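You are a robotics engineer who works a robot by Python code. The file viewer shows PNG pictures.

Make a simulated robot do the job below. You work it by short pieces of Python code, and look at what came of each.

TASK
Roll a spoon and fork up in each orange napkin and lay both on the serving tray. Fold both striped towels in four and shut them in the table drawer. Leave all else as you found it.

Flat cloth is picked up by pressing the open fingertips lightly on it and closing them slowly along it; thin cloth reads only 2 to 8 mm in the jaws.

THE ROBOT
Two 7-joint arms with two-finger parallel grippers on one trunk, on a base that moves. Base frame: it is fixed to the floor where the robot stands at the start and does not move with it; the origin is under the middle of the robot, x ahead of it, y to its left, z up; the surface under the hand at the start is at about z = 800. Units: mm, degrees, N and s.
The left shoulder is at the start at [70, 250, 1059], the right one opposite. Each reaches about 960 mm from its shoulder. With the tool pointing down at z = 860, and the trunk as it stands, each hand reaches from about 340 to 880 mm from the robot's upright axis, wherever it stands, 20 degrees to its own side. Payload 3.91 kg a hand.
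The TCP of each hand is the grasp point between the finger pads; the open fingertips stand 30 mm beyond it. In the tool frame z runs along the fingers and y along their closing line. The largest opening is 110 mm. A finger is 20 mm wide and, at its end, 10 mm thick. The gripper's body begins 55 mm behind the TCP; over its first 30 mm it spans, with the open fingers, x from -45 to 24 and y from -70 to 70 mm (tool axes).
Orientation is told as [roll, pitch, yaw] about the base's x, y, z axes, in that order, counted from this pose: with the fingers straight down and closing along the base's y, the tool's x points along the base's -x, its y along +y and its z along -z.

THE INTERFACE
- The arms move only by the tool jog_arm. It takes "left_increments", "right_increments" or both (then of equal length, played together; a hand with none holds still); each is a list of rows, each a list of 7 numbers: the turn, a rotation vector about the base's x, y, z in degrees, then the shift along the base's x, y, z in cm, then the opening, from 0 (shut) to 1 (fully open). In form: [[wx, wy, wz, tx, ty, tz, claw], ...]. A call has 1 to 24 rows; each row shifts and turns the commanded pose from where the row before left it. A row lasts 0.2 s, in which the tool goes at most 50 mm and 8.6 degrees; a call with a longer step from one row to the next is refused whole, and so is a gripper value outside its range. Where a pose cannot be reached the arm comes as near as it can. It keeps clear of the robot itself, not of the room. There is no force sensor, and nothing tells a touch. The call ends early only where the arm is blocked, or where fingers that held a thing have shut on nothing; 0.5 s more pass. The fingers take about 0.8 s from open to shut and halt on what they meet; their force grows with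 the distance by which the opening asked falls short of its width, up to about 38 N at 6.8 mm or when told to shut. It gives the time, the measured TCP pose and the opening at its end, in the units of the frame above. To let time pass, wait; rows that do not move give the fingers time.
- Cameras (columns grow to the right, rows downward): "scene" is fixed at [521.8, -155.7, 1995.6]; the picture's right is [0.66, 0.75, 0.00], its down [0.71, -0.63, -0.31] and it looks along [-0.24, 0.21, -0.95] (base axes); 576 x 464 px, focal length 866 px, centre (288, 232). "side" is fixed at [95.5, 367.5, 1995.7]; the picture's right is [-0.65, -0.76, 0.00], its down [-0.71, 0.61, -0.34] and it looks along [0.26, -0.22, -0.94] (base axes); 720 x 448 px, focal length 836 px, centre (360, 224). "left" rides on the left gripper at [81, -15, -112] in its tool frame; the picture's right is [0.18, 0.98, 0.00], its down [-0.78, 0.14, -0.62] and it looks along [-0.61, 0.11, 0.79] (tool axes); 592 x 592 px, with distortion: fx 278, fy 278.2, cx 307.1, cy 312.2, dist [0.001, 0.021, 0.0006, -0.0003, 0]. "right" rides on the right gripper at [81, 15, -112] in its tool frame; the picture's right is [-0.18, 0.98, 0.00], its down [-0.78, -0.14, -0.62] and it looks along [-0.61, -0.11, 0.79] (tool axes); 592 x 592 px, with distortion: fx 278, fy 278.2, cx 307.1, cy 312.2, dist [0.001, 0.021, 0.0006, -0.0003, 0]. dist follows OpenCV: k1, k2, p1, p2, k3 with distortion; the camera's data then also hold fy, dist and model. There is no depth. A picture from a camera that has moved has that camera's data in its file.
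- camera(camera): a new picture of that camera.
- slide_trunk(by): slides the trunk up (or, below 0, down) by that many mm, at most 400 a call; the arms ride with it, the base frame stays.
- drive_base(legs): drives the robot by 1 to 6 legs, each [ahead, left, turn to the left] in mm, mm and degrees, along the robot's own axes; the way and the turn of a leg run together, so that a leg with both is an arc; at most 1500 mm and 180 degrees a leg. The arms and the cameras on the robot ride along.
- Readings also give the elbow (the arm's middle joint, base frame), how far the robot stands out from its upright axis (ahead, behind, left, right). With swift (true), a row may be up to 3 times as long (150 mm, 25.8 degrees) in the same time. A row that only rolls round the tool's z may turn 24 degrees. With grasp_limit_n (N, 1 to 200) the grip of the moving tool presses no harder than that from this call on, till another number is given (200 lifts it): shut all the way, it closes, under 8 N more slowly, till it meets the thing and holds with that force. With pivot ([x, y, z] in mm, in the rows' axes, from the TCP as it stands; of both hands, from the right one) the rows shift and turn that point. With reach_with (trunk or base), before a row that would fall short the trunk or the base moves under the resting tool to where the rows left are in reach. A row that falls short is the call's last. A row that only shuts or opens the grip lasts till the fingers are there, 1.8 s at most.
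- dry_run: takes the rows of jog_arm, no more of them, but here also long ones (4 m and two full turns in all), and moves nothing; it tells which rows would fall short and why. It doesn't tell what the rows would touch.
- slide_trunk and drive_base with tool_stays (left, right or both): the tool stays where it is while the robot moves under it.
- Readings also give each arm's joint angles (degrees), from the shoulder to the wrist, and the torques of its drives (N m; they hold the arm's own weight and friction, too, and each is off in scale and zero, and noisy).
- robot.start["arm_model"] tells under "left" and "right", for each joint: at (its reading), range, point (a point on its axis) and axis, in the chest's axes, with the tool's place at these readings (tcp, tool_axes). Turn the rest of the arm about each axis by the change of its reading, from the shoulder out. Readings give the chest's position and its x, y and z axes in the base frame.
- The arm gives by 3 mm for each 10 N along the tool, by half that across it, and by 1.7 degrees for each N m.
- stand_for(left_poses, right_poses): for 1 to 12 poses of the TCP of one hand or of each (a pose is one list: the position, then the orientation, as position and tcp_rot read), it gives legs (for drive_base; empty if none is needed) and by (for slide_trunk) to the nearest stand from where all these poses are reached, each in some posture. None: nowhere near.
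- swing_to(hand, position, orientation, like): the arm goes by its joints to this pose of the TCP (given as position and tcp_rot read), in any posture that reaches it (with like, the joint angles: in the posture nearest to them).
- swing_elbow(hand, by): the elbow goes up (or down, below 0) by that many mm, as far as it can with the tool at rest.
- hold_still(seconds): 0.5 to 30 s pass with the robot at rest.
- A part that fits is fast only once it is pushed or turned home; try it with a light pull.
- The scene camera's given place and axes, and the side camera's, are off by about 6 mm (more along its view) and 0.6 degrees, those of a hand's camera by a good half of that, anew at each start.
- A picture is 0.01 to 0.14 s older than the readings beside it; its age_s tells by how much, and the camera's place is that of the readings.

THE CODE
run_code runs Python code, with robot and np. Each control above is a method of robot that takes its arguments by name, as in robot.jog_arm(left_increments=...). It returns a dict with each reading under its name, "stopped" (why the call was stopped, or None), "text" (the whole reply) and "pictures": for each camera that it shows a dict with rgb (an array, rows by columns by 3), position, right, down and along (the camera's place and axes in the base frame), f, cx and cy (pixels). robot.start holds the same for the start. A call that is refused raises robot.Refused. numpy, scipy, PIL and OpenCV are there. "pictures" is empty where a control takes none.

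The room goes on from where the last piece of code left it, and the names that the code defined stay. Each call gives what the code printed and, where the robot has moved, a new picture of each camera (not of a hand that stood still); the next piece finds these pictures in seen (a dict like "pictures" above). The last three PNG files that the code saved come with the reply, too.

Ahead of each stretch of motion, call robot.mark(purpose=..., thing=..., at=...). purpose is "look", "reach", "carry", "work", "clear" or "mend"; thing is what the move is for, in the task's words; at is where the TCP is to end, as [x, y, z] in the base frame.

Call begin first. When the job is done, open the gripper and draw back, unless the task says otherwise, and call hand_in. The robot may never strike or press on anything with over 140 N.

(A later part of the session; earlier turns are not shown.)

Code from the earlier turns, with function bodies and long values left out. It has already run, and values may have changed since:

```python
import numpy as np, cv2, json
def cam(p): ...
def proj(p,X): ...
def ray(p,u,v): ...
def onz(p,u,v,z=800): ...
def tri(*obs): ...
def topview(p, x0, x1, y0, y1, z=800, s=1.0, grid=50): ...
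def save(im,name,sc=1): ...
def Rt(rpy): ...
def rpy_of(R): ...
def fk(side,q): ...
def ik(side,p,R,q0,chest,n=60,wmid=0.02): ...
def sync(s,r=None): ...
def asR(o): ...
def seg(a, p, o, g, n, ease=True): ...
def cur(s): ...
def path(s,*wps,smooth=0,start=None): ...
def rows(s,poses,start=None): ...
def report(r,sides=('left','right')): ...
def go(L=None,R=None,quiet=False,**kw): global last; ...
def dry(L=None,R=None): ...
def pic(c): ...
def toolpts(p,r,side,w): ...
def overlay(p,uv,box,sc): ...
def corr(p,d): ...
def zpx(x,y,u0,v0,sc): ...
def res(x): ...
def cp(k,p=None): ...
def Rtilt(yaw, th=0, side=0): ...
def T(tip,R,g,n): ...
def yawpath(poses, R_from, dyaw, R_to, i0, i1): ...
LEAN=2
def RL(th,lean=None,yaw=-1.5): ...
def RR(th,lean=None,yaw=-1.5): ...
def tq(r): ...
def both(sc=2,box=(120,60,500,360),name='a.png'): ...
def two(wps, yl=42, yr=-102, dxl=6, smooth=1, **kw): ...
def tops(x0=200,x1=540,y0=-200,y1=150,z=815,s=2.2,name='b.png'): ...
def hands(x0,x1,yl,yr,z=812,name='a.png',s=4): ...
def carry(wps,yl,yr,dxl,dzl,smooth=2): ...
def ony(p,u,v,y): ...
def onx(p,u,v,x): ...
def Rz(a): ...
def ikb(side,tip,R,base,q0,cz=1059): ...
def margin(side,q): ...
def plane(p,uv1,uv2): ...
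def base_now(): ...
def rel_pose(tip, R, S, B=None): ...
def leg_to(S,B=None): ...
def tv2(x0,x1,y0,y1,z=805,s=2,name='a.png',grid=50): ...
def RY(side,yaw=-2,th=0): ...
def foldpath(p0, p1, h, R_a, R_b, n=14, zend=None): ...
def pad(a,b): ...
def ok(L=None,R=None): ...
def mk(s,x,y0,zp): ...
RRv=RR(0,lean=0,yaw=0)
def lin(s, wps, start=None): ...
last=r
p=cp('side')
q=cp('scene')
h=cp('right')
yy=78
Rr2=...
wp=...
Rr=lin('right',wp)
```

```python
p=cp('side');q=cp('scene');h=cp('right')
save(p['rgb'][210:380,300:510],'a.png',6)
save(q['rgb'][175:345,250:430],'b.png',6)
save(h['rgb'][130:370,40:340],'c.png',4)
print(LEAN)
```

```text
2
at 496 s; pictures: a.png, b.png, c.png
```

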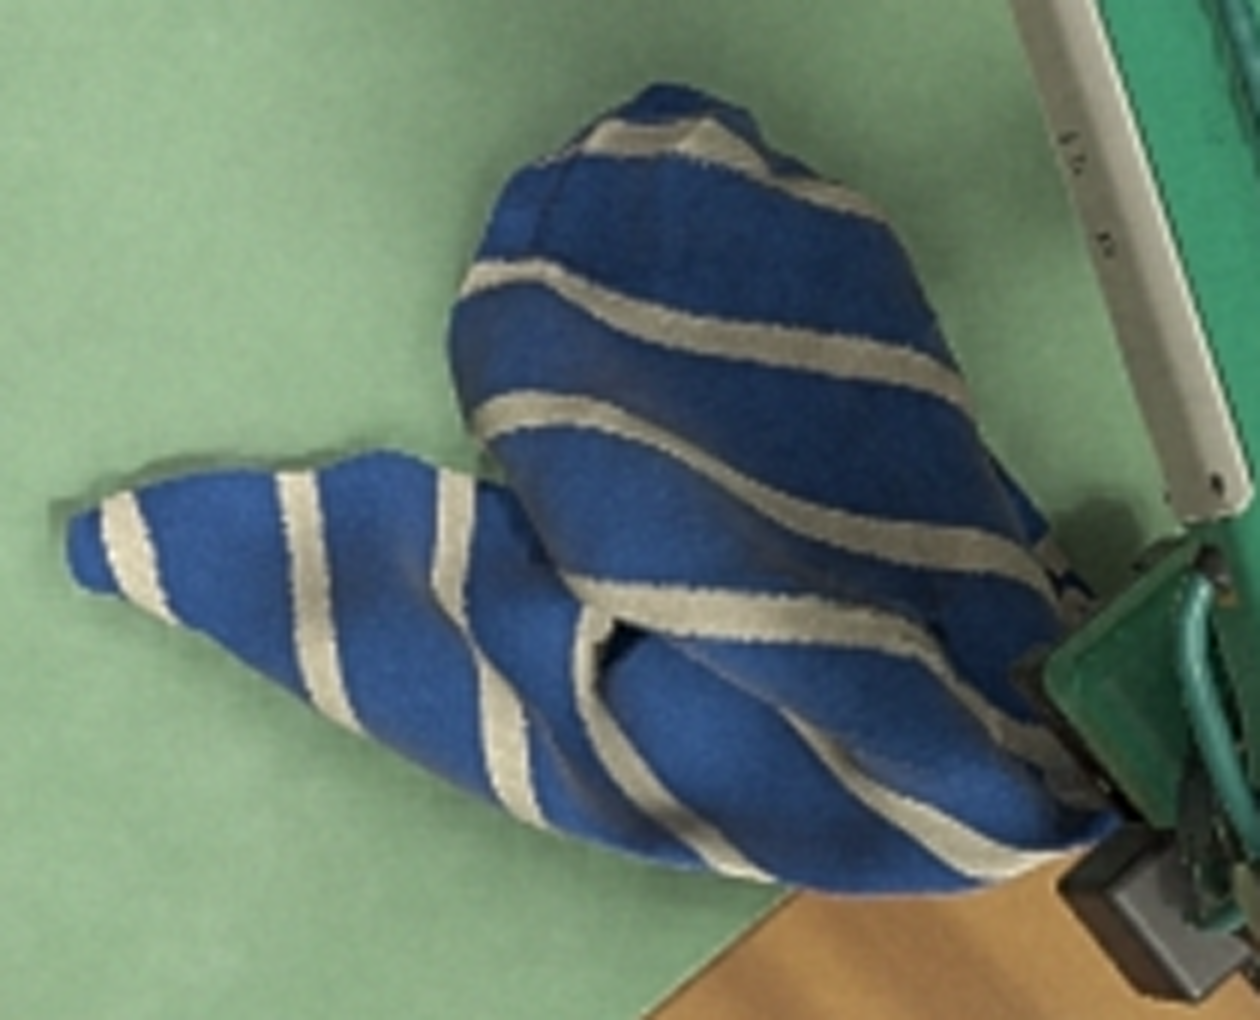

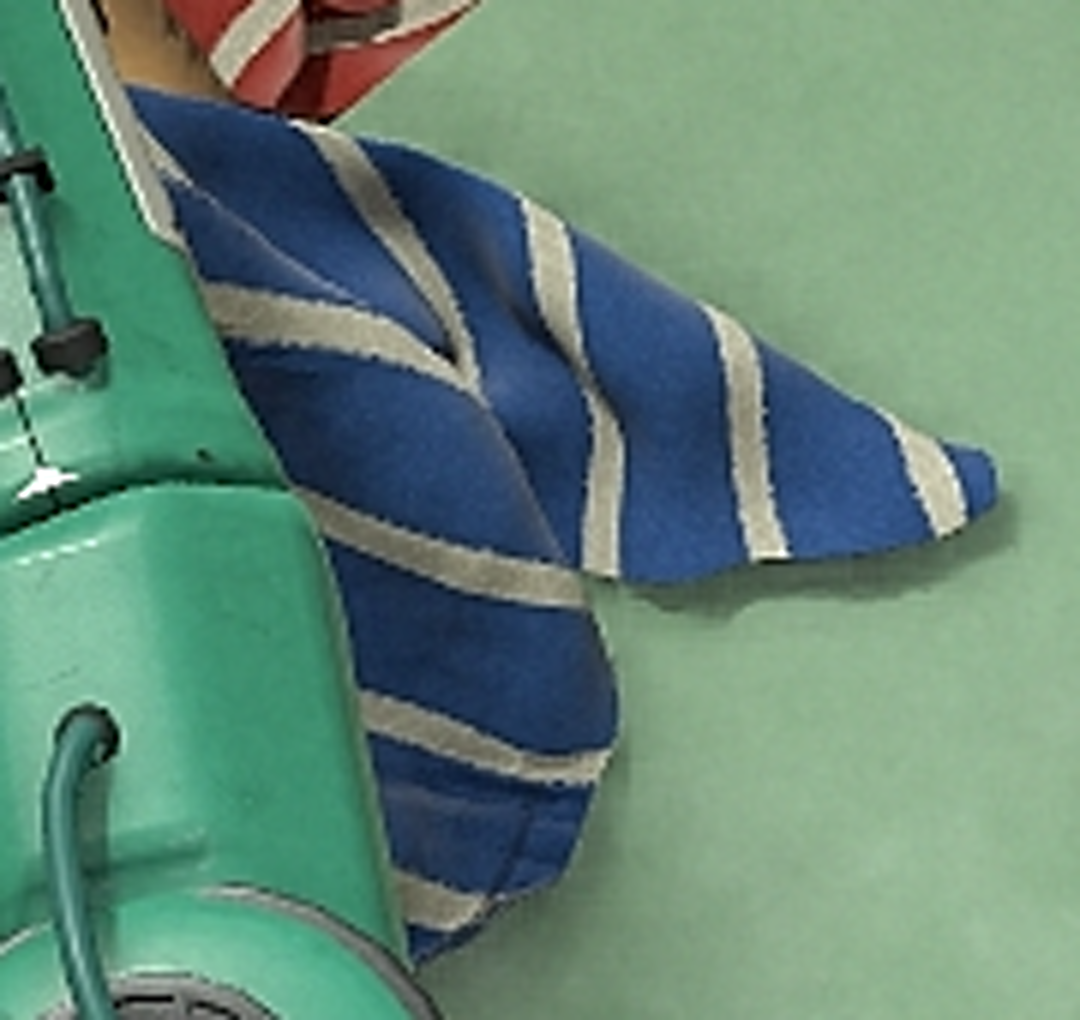

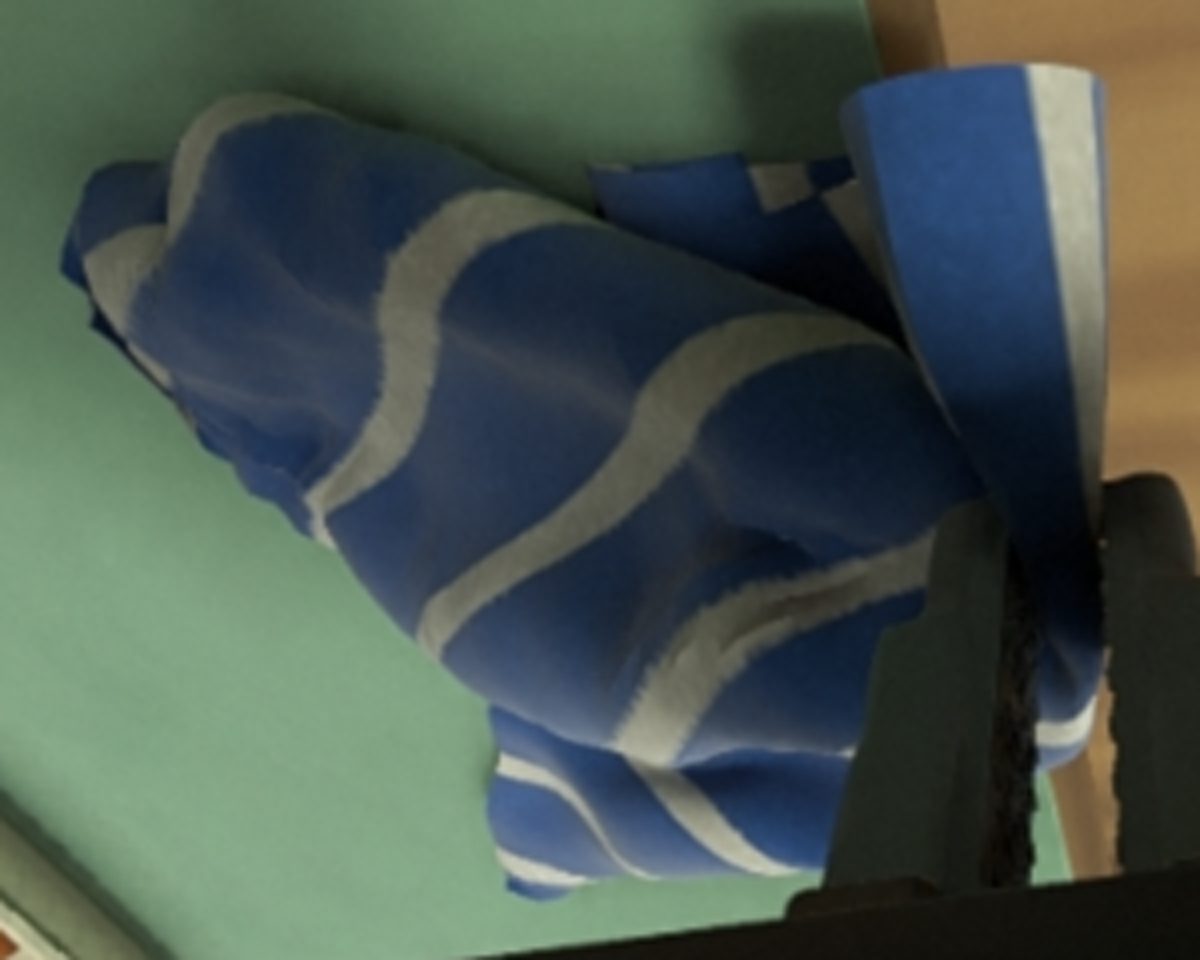

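```python
S_=lambda u,v:(p,300+u/6,210+v/6);Q_=lambda u,v:(q,250+u/6,175+v/6);H_=lambda u,v:(h,40+u/4,130+v/4)
for n,o in dict(L9=(S_(118,495),Q_(950,530)),L8=(S_(297,472),Q_(770,557)),L7=(S_(457,470),Q_(600,575)),Ltip=(S_(70,530),Q_(995,485)),L9o=(S_(160,618),Q_(890,420)),L8o=(S_(335,720),Q_(725,315)),
  V=(S_(590,605),Q_(470,385),H_(650,760)),R3=(S_(478,425),Q_(585,590),H_(430,645)),R2=(S_(465,285),Q_(605,765),H_(320,535)),R1=(S_(585,150),Q_(485,905)),Rtip=(S_(655,85),H_(65,265)),R1b=(S_(708,120),H_(90,255)),R1c=(S_(880,215),H_(250,100))).items():
    X,e=tri(*o);print(n,X.round(0),e)
print(robot.start['arm_model']['left'].keys() if isinstance(robot.start['arm_model']['left'],dict) else '')
print([j['range'] for j in robot.start['arm_model']['left']['joints']] if 'joints' in robot.start['arm_model']['left'] else robot.start['arm_model']['left'])
print([j['range'] for j in robot.start['arm_model']['right']['joints']] if 'joints' in robot.start['arm_model']['right'] else '')
```

```text
L9 [379. 204. 806.] [0.6, 0.6]
L8 [355. 167. 807.] [0.3, 0.3]
L7 [331. 135. 801.] [0.7, 0.7]
Ltip [379. 219. 810.] [0.8, 0.8]
L9o [349. 214. 800.] [1.2, 1.2]
L8o [303. 200. 806.] [0.7, 0.7]
V [279. 139. 832.] [0.3, 3.2, 3.2]
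R3 [335. 124. 819.] [3.5, 1.3, 4.5]
R2 [366. 102. 806.] [2.1, 1.1, 3.1]
R1 [372.  58. 809.] [0.0, 0.0]
Rtip [373.  35. 815.] [0.1, 0.1]
R1b [356.  33. 821.] [0.1, 0.1]
R1c [311.  14. 810.] [0.3, 0.3]
dict_keys(['at', 'range', 'point', 'axis', 'slides', 'tcp', 'tool_axes'])
{'at': [142.67, 74.34, -125.19, 114.51, 107.6, -99.38, 37.33], 'range': [[-66.0, 170.0], [-23.0, 147.0], [-147.0, 147.0], [2.0, 144.0], [-164.0, 164.0], [-115.0, 115.0], [-172.0, 172.0]], 'point': [[66.2, 172.8, 0.8], [66.2, 248.4, 0.9], [85.8, 363.9, 26.9], [150.1, 629.0, 93.2], [253.4, 573.6, 118.9], [450.4, 422.5, 160.2], [450.9, 423.2, 105.2]], 'axis': [[0.0, -1.0, -0.0015], [-0.7973, -0.0009, 0.6036], [-0.1629, -0.9626, -0.2166], [0.3166, 0.157, -0.9355], [-0.7826, 0.6004, -0.1642], [-0.6066, -0.7949, -0.0155], [-0.0103, -0.0116, 0.9999]], 'slides': [False, False, False, False, False, False, False], 'tcp': [452.3, 424.7, -29.8], 'tool_axes': [[-0.9999, 0.0003, -0.0103], [0.0002, 0.9999, 0.0116], [0.0103, 0.0116, -0.9999]]}

at 496 s; pictures: none, as the robot has not moved
```

```python
B=base_now()
def chain(side,poses,B=B):
    q0=np.array(last[side+'_joint angles'],float)
    for n,tip,R in poses:
        q0,ep,er=ikb(side,np.array(tip,float),R,B,q0)
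        print(side,n,np.round(q0),round(float(ep),1),round(float(er),2))
RLy=lambda yaw,th=0,lean=0:RL(th,lean=lean,yaw=yaw)
RRy=lambda yaw,th=0,lean=0:RR(th,lean=lean,yaw=yaw)
chain('left',[('mid',(100,300,950),RLy(20)),('hover',(355,200,880),RLy(-34)),('pinch',(355,200,801),RLy(-34)),('hang',(420,350,960),RLy(0)),('laid',(280,350,813),RLy(0,25)),
 ('f2pinch',(330,360,801),RY(-3,yaw=0)),('f2peak',(330,185,950),RY(12,yaw=0)),('f2end',(330,15,823),RY(35,yaw=0)),('carry',(280,150,801),RLy(0,8,8)),('drawer',(40,150,700),RLy(0,0,8))])
chain('right',[('hover',(362,62,880),RRy(13)),('pinch',(362,62,801),RRy(13)),('hang',(420,15,960),RRy(0)),('laid',(280,15,813),RRy(0,25)),
 ('f2pinch',(330,360,801),RY(-3,yaw=0)),('f2peak',(330,185,950),RY(12,yaw=0)),('f2end',(330,15,823),RY(40,yaw=0)),('carry',(280,15,801),RRy(0,8,8)),('drawer',(40,15,700),RRy(0,0,8))])
```

```text
left mid [108.  41. -96. 108. 105. -91. -55.] 0.0 0.0
left hover [  97.    2.  -94.   71.   98.  -89. -106.] 0.0 0.0
left pinch [  89.    2.  -94.   71.   91.  -85. -106.] 0.0 0.0
left hang [  99.  -21.  -82.    3.   86.  -99. -117.] 7.0 0.68
left laid [ 157.  -22.  -92.    3.   76.  -95. -171.] 825.6 84.17
left f2pinch [ 107.  -22.  -80.    3.   85.  -84. -137.] 293.7 114.37
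left f2peak [ 162.  -22.  -95.    3.   71.  -87. -171.] 756.4 137.71
left f2end [ 169.  -22.  -74.    3.   91. -114. -171.] 805.2 143.04
left carry [ 138.  -22.  -70.    3.   97.  -92. -171.] 628.3 76.89
left drawer [ 130.  -22.  -67.    3.  102.  -75. -171.] 805.7 85.32
right hover [101.  45. -97. 114.  97. -88.  16.] 0.0 0.0
right pinch [ 91.  45. -97. 114.  88. -84.  17.] 0.0 0.0
right hang [110.  54. -96. 112. 105. -95.  19.] 0.0 0.0
right laid [ 105.   27. -114.  132.   78.  -91.   65.] 0.0 0.0
right f2pinch [ 87.  -2. -92.  44.  90. -90.  97.] 0.0 0.0
right f2peak [102.  32. -90. 101.  95. -84. 120.] 0.0 0.0
right f2end [ 66.  70. -78. 142.  52. -56. 129.] 0.0 0.0
right carry [ 90.  44. -98. 134.  73. -86.  52.] 0.0 0.0
right drawer [  76.    9. -107.  131.   59.  -85.   87.] 0.0 0.0
at 496 s; pictures: none, as the robot has not moved
```

```python
def chain(side,poses,B):
    qs=np.array([95,30,-92,100,95,-90,0.])
    for n,tip,R in poses:
        best=None
        for j7 in (0,-90,90):
            q0=qs.copy();q0[6]=j7
            q,ep,er=ikb(side,np.array(tip,float),R,B,q0)
            if best is None or ep+er<best[1]+best[2]-0.01: best=(q,ep,er)
        print('  ',side,n,np.round(best[0]),round(float(best[1]),1),round(float(best[2]),2))
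for hd in (50.9,35):
    print(hd);Bh=(B[0],B[1],hd)
    chain('left',[('pinch',(355,200,801),RLy(-34)),('hang',(370,340,950),RLy(0)),('hang2',(390,330,950),RLy(0)),('laid',(260,340,813),RLy(0,25)),
 ('f2pinch',(310,350,801),RY(-3,yaw=0)),('f2peak',(310,180,950),RY(12,yaw=0)),('f2end',(310,15,823),RY(35,yaw=0)),('carry',(265,150,801),RLy(0,8,8)),('drawer',(40,150,700),RLy(0,0,8))],Bh)
    chain('right',[('pinch',(362,62,801),RRy(13)),('hang',(380,0,950),RRy(0)),('laid',(260,0,813),RRy(0,25)),
 ('f2pinch',(310,350,801),RY(-3,yaw=0)),('f2peak',(310,180,950),RY(12,yaw=0)),('f2end',(310,15,823),RY(30,yaw=0)),('carry',(265,15,801),RRy(0,8,8)),('drawer',(40,15,700),RRy(0,0,8))],Bh)
```

```text
50.9
   left pinch [  88.    2.  -94.   71.   90.  -86. -106.] 0.0 0.0
   left hang [ 99.   0. -91.  44.  97. -96. -96.] 0.0 0.0
   left hang2 [ 99.  -4. -89.  38.  96. -97. -98.] 0.0 0.0
   left laid [ 81.  34. -85.  94.  79. -66. -80.] 0.0 0.0
   left f2pinch [ 87.  12. -92.  62.  92. -87.  -1.] 0.0 0.0
   left f2peak [109.   4. -98.  85.  99. -91.  28.] 0.0 0.0
   left f2end [ 103.  -21. -107.   89.   84.  -98.   57.] 0.0 0.0
   left carry [ 85.  18. -91.  99.  88. -77. -60.] 0.0 0.0
   left drawer [ 73.  43. -97. 127.  76. -79. -56.] 0.0 0.0
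   right pinch [ 90.  45. -96. 114.  88. -85.  17.] 0.0 0.0
   right hang [109.  54. -95. 119. 105. -94.  26.] 0.0 0.0
   right laid [ 106.   25. -114.  135.   79.  -91.   69.] 0.0 0.0
   right f2pinch [ 88.  -0. -93.  50.  91. -90. 102.] 0.0 0.0
   right f2peak [104.  32. -92. 104.  97. -82. 123.] 0.0 0.0
   right f2end [ 71.  63. -78. 141.  61. -70. 131.] 0.0 0.0
   right carry [  92.   41. -100.  135.   73.  -85.   55.] 0.0 0.0
   right drawer [  76.    9. -108.  131.   59.  -84.   88.] 0.0 0.0
35
   left pinch [ 89.  25. -95.  89.  90. -85. -96.] 0.0 0.0
   left hang [102.  28. -95.  69. 100. -95. -84.] 0.0 0.0
   left hang2 [102.  24. -94.  65. 100. -95. -84.] 0.0 0.0
   left laid [ 80.  58. -84. 108.  77. -65. -73.] 0.0 0.0
   left f2pinch [ 87.  38. -92.  81.  92. -86.   8.] 0.0 0.0
   left f2peak [ 111.   25. -102.  100.   99.  -92.   37.] 0.0 0.0
   left f2end [ 107.   -7. -113.  101.   90.  -95.   68.] 0.0 0.0
   left carry [ 84.  39. -90. 113.  86. -77. -52.] 0.0 0.0
   left drawer [ 66.  63. -93. 138.  71. -77. -50.] 0.0 0.0
   right pinch [ 91.  23. -97. 100.  90. -84.   9.] 0.0 0.0
   right hang [108.  32. -95. 106. 106. -90.  18.] 0.0 0.0
   right laid [ 105.   10. -111.  124.   79.  -88.   59.] 0.0 0.0
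   right f2pinch [ 85. -22. -86.  20.  83. -92.  84.] 102.2 7.54
   right f2peak [103.  10. -90.  89.  98. -81. 114.] 0.0 0.0
   right f2end [ 74.  41. -81. 129.  64. -71. 123.] 0.0 0.0
   right carry [  93.   23. -100.  123.   76.  -81.   47.] 0.0 0.0
   right drawer [  75.   -3. -106.  123.   62.  -83.   74.] 0.0 0.0
at 496 s; pictures: none, as the robot has not moved
```

```python
robot.mark(purpose='mend',thing='blue striped towel',at=[352,200,885])
def smooth_rows(P,a,k=1):
    for _ in range(k):
        X=np.array([a[0]]+[o[0] for o in P]);Y=X.copy();Y[1:-1]=0.25*X[:-2]+0.5*X[1:-1]+0.25*X[2:]
        P=[(Y[i+1],o[1],o[2]) for i,o in enumerate(P)]
    return P
L=lin('left',[T((-235,349,1000),RLy(66),26,1),T((230,300,955),RLy(-8),32,11),T((335,225,895),RLy(-30),34,4),T((350,203,862),RLy(-34),34,2),T((351,202,855),RLy(-34),34,1)])
L=smooth_rows(L,cur('left'))
Rr=lin('right',[T((195,78,836),RR(16,lean=0,yaw=0),0,2),T((202,78,830),RR(15,lean=0,yaw=0),0,1),T((202,78,830),RR(15,lean=0,yaw=0),34,2),T((196,78,860),RR(12,lean=0,yaw=0),34,1),T((205,70,898),RR(8,lean=0,yaw=2),34,1),T((300,15,905),RRy(10),34,4),T((345,0,900),RRy(13),34,3)])
L,Rr=pad(L,Rr)
print(dry(L=L,R=Rr)['text'][:500],len(L))
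```

```text
every row is in reach
every row is in reach 19
at 496 s; pictures: scene, side
```

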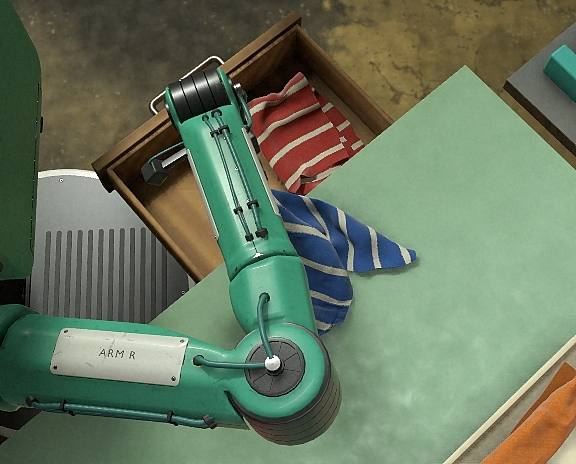

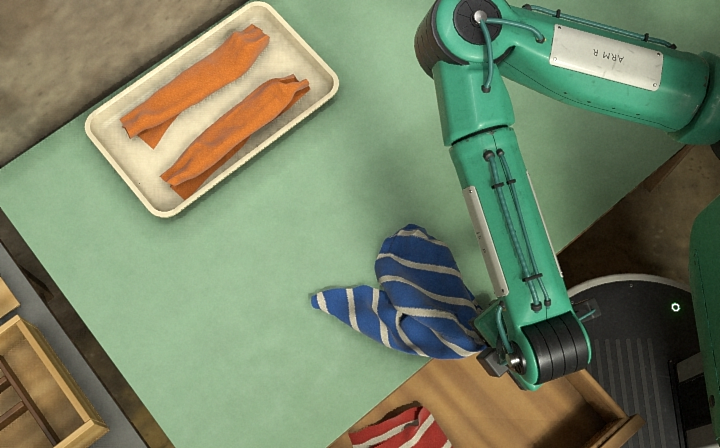

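```python
r=go(L=L,R=Rr)
save(np.hstack([topview(cp('left'),170,430,-20,260,z=810,s=3,grid=20),topview(cp('right'),170,430,-20,260,z=810,s=3,grid=20)]),'a.png')
```

```text
t 501.2 stopped None base [-108.9, -225.1, 50.9] chest z 1057.8
  left [350.1 202.2 884.9] [  -0.1   -0.1 -124.1] w 33.3 err [-0.9  0.2 -0.1] q [  94.    4.  -93.   73.   94.  -88. -105.]
  right [345.2   0.9 929.7] [  0.   -0.2 103.1] w 34.2 err [ 0.2  0.9 -0.3] q [104.  52. -95. 125. 100. -90.  20.]
at 501 s; pictures: scene, right, left, side, a.png
```

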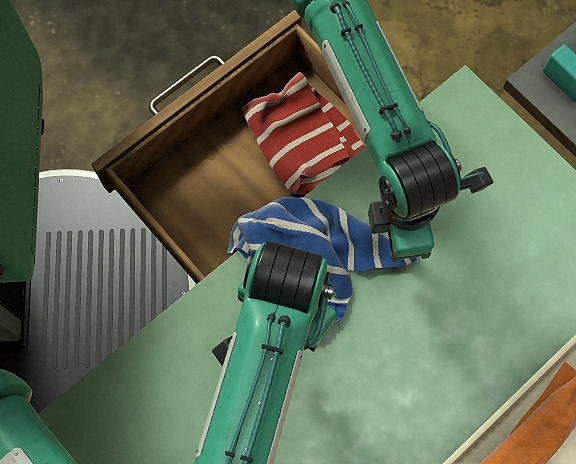

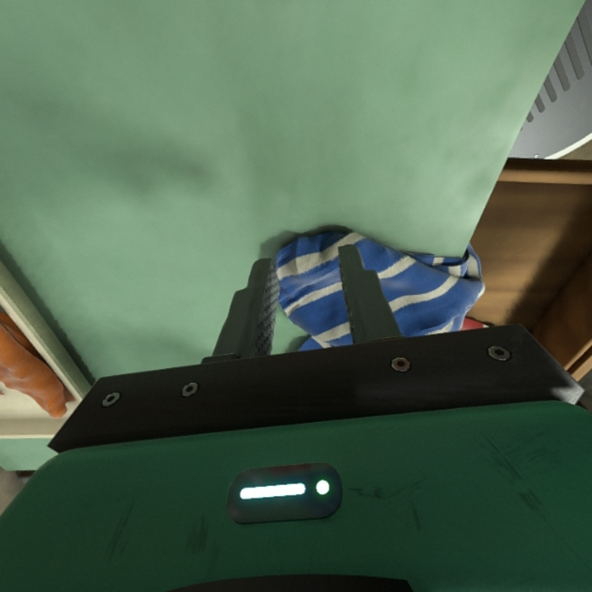

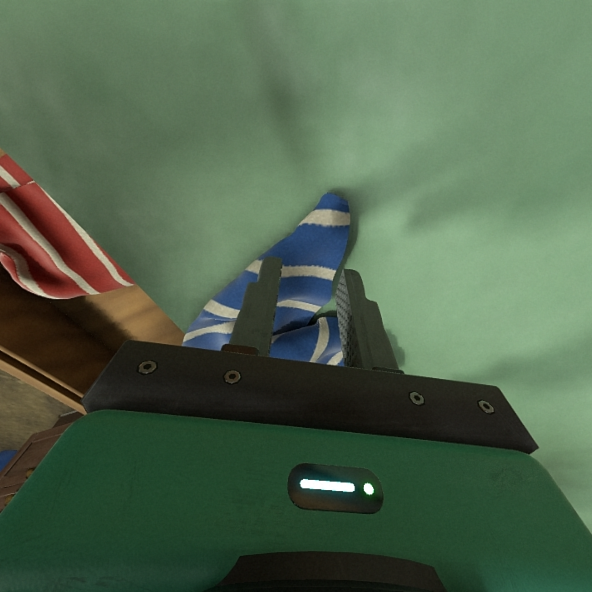

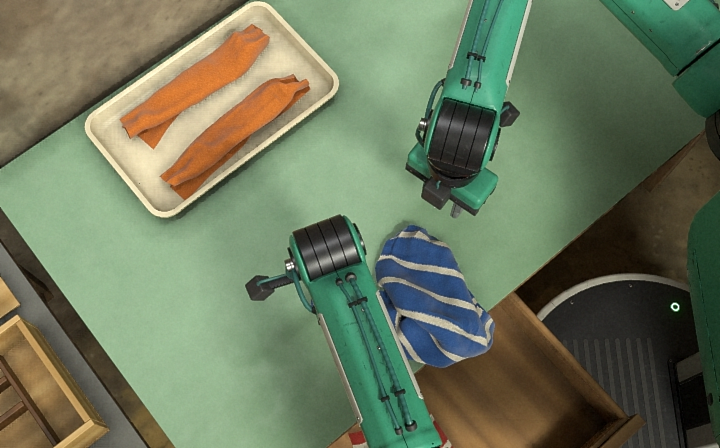

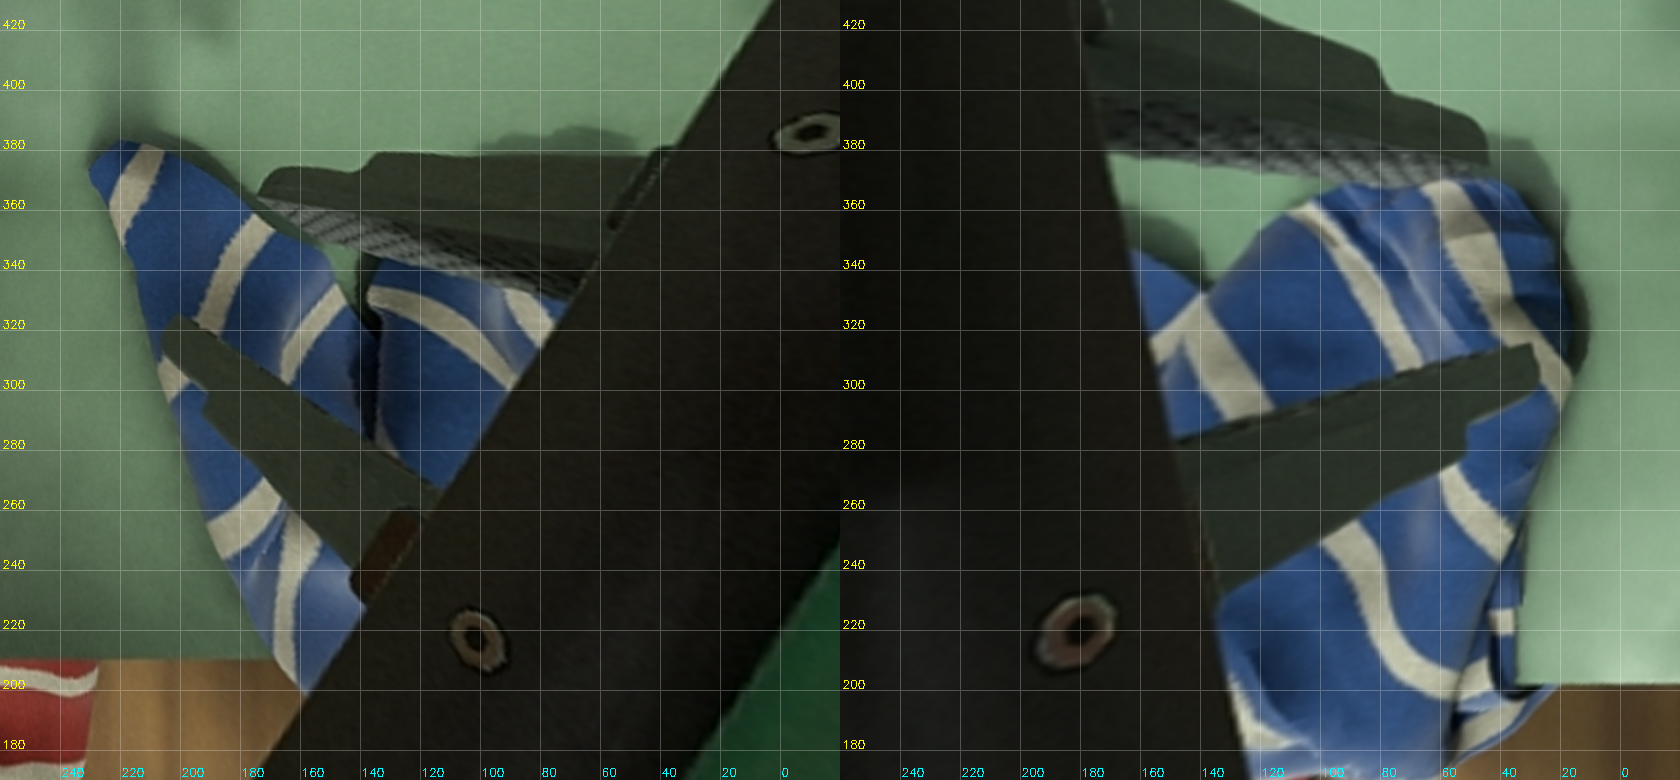

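```python
robot.mark(purpose='mend',thing='blue striped towel',at=[355,210,831])
L=path('left',T((365,203,822),RLy(-34,-4),34,2),T((365,203,802),RLy(-34,-5),34,2),T((354.5,210,801.2),RLy(-34,-9),0,8),T((354.5,210,801.2),RLy(-34,-9),0,1))
assert ok(L,None)
r=go(L=L)
save(cp('left')['rgb'][120:400,180:460],'a.png',3.5)
```

```text
every row is in reach
t 504.0 stopped None base [-108.9, -225.1, 50.9] chest z 1060.7
  left [358.3 205.9 833.1] [  -8.9    0.1 -124.1] w 2.1 err [-0.1 -1.5  2.3] q [  91.   -2.  -98.   66.   92.  -91. -107.]
at 504 s; pictures: scene, left, side, a.png
```

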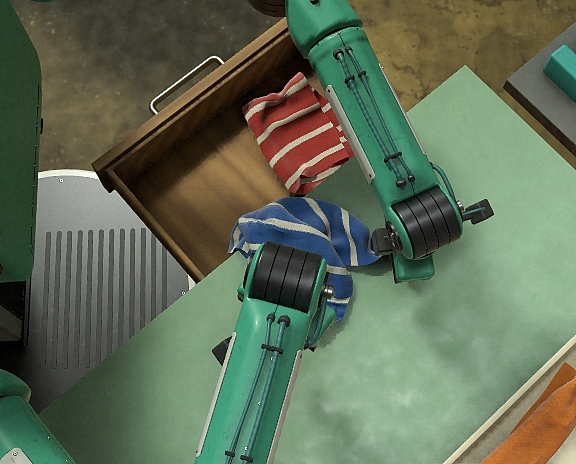

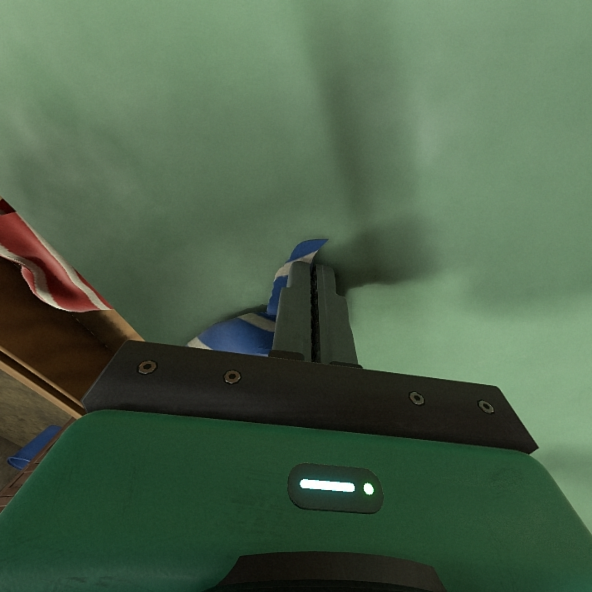

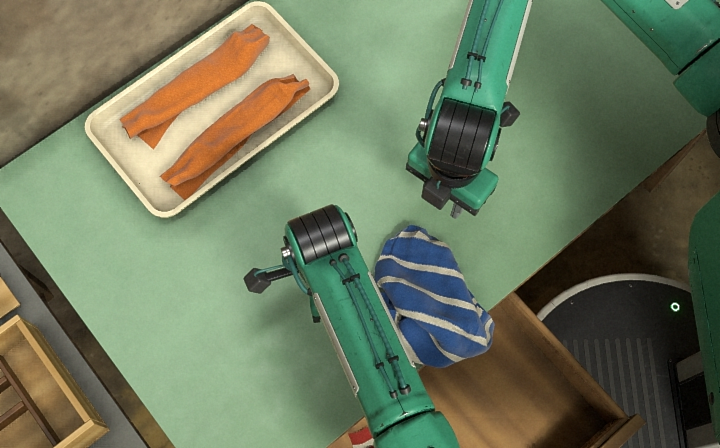

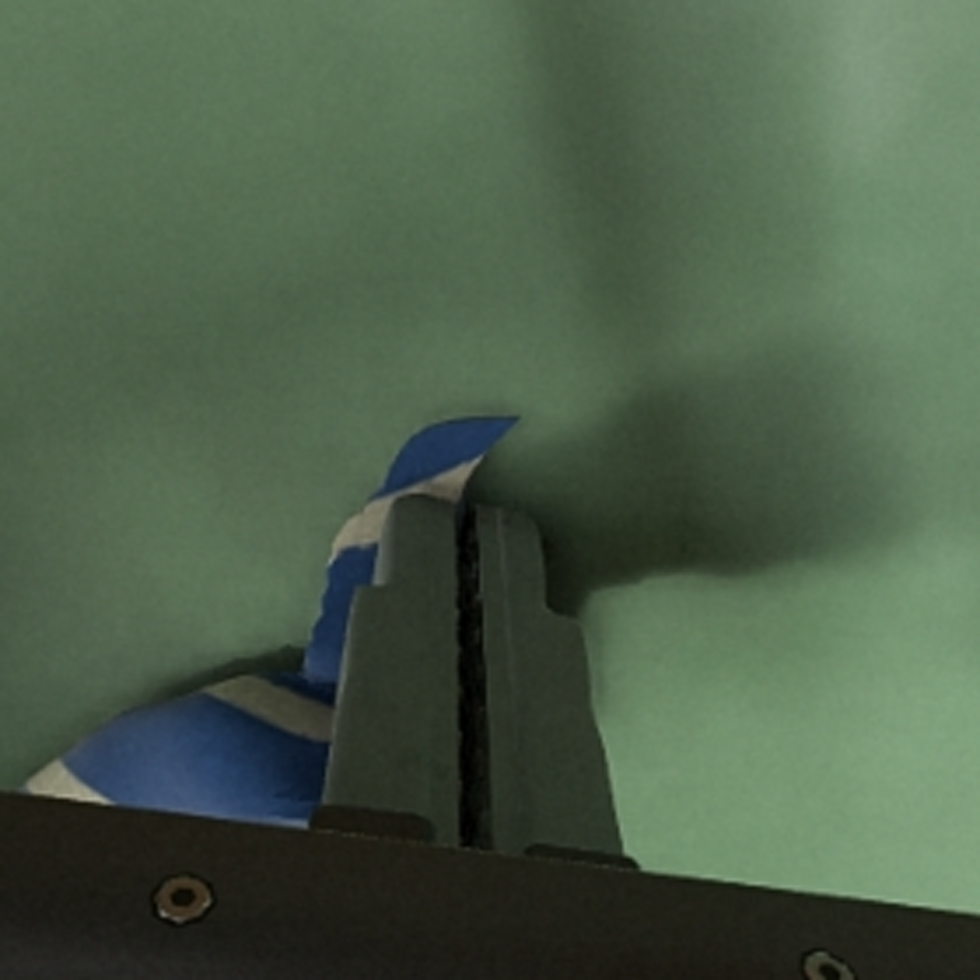

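```python
robot.mark(purpose='mend',thing='blue striped towel',at=[359,65,860])
L=path('left',T((352,211,818),RLy(-32,-7),0,1),T((322,238,838),RLy(-12,0,8),0,4))
Rr=path('right',T((352,30,880),RRy(9,-2),34,2),T((359,64,835),RRy(5,-4),34,3),smooth=1)
assert ok(L,Rr)
r=go(L=L,R=Rr)
save(topview(cp('right'),270,420,-10,160,z=812,s=6,grid=10),'a.png')
```

```text
every row is in reach
t 505.6 stopped None base [-108.9, -225.1, 50.9] chest z 1061.1
  left [321.9 242.  868. ] [  -0.1   -8.1 -102.2] w 1.8 err [-1.  -0.1  0.3] q [ 91.   9. -92.  72.  99. -89. -90.]
  right [361.6  64.7 864.1] [ 4.1 -0.1 95. ] w 34.2 err [ 0.5  0.5 -0.8] q [ 96.  46. -98. 113.  96. -83.  22.]
at 506 s; pictures: scene, right, left, side, a.png
```

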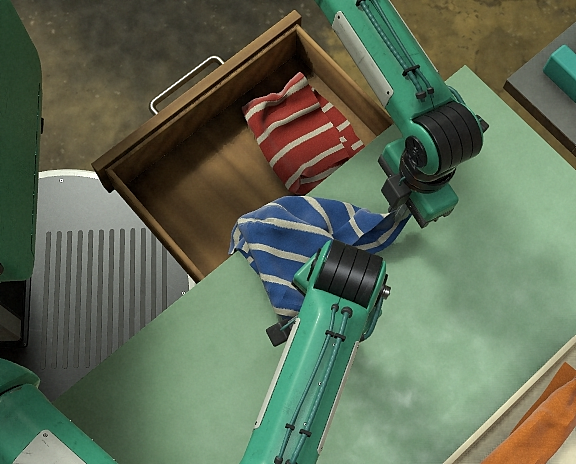

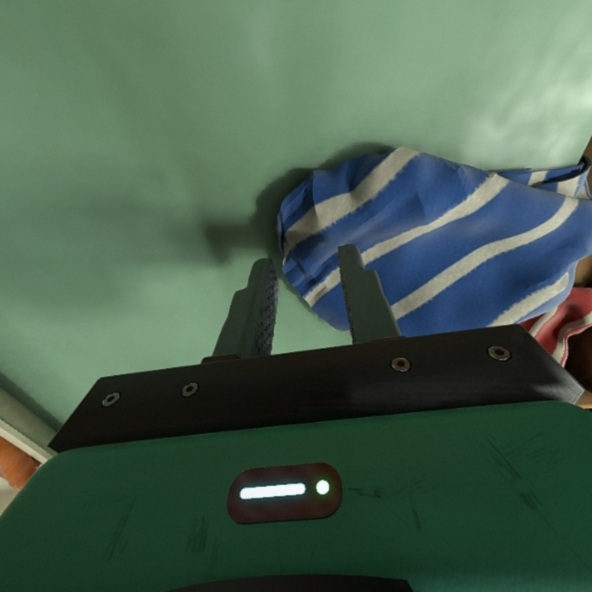

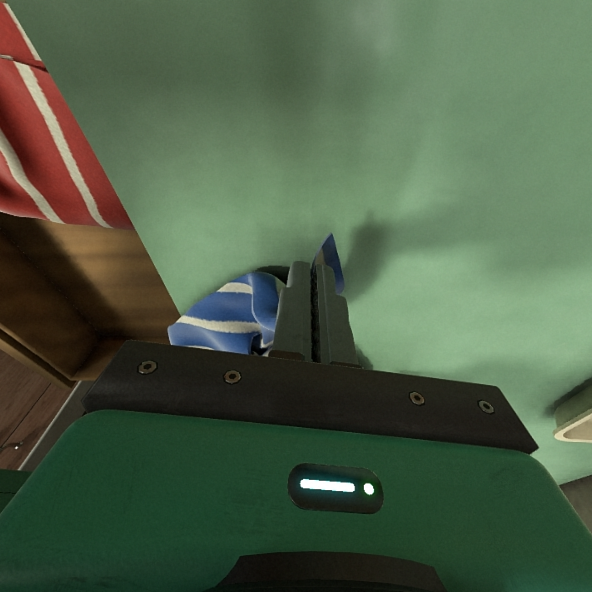

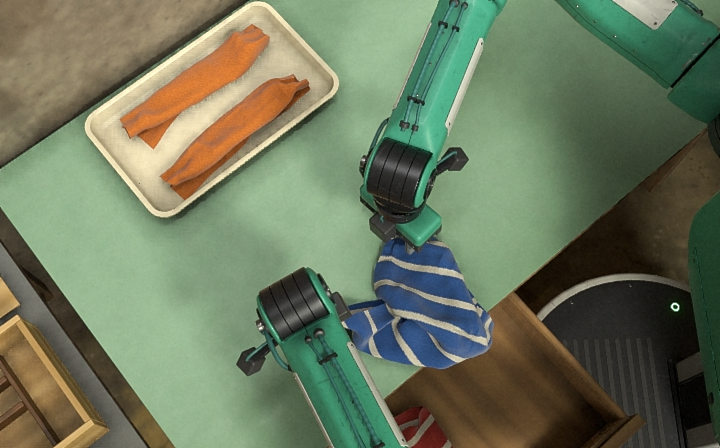

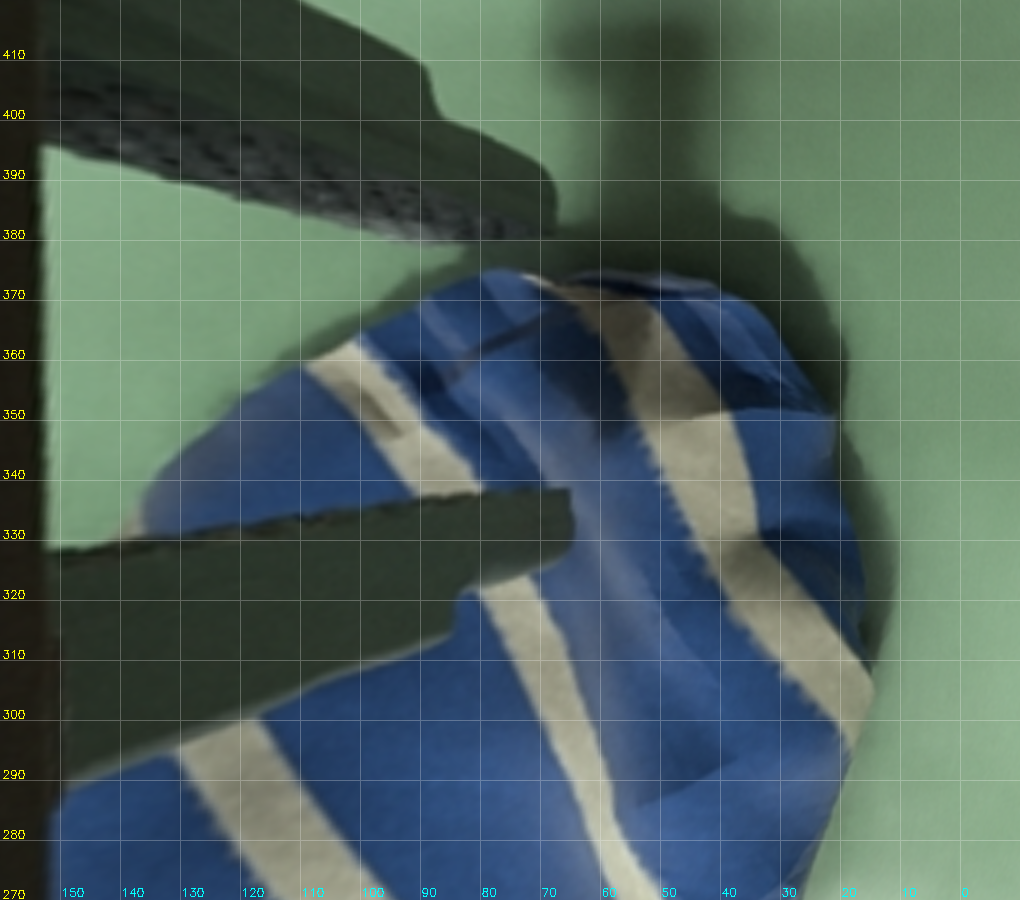

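```python
Rr=path('right',T((363,62,816),RRy(3,-5),34,1),T((363,62,802),RRy(3,-5),34,2),T((350,61,801),RRy(3,-9),0,8),T((350,61,801),RRy(3,-9),0,1))
assert ok(None,Rr)
r=go(R=Rr)
save(cp('right')['rgb'][120:400,180:460],'a.png',3.5)
```

```text
every row is in reach
t 508.5 stopped None base [-108.9, -225.1, 50.9] chest z 1061.2
  right [356.4  62.8 834. ] [ 8.5 -0.4 92.8] w 1.8 err [1.7 1.6 3.4] q [ 91.  46. -97. 112.  96. -80.  23.]
at 508 s; pictures: scene, right, side, a.png
```

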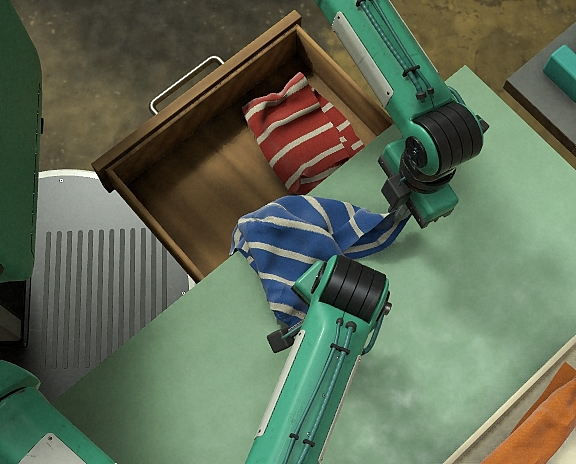

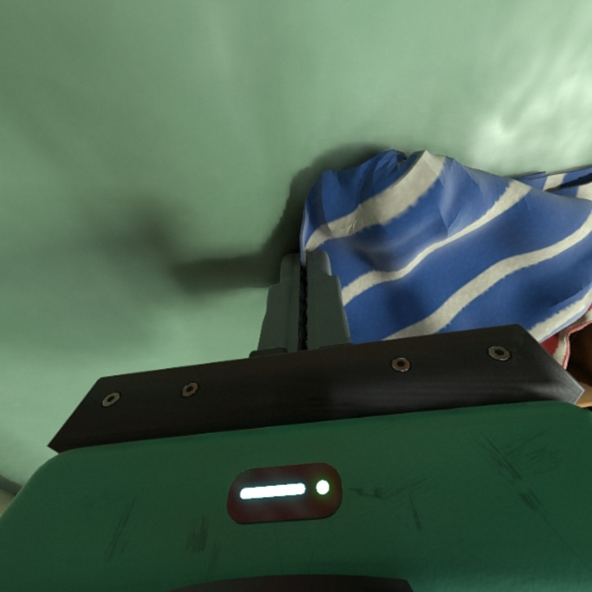

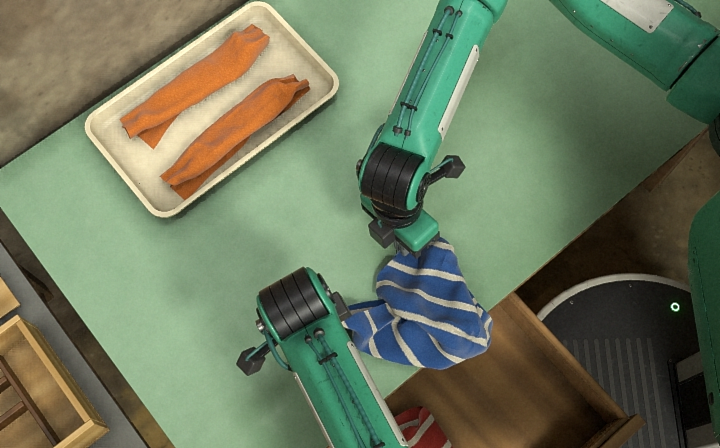

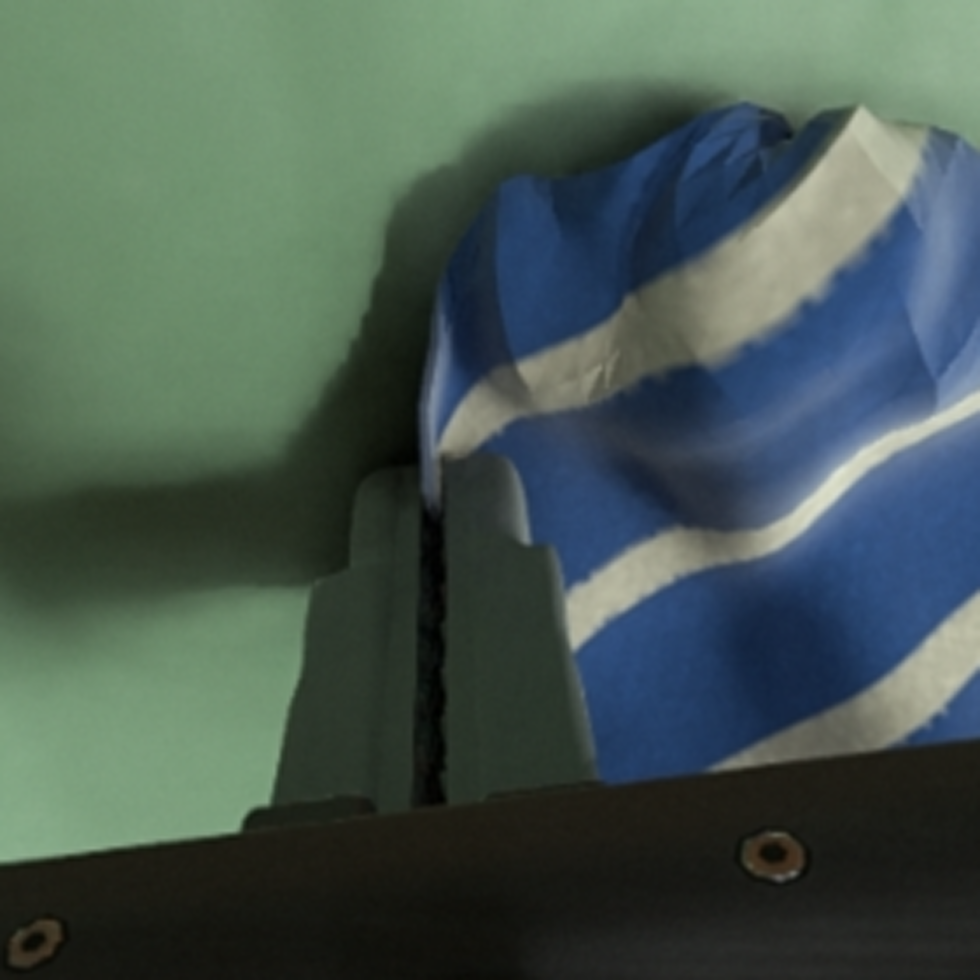

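```python
robot.mark(purpose='mend',thing='blue striped towel',at=[372,332,990])
L=path('left',T((330,244,850),RLy(-10,0,7),0,2),T((372,332,962),RLy(0,0,3),0,8),smooth=1)
Rr=path('right',T((350,60,830),RRy(3,-6),0,2),T((372,12,962),RRy(0,0,3),0,8),smooth=1)
assert ok(L,Rr)
r=go(L=L,R=Rr)
p=cp('side');q=cp('scene')
save(p['rgb'][150:448,180:560],'a.png',3.5)
save(q['rgb'][100:400,220:520],'b.png',3.5)
```

```text
every row is in reach
t 511.6 stopped None base [-108.9, -225.1, 50.9] chest z 1058.4
  left [371.7 332.6 991. ] [  0.   -3.2 -90.2] w 1.8 err [-0.3 -1.  -1. ] q [100.   0. -88.  44.  99. -98. -96.]
  right [371.9  12.  991.3] [ 0.2 -3.  90.1] w 1.8 err [-0.1  1.6 -0.7] q [109.  53. -92. 119. 105. -93.  28.]
at 512 s; pictures: scene, right, left, side, a.png, b.png
```

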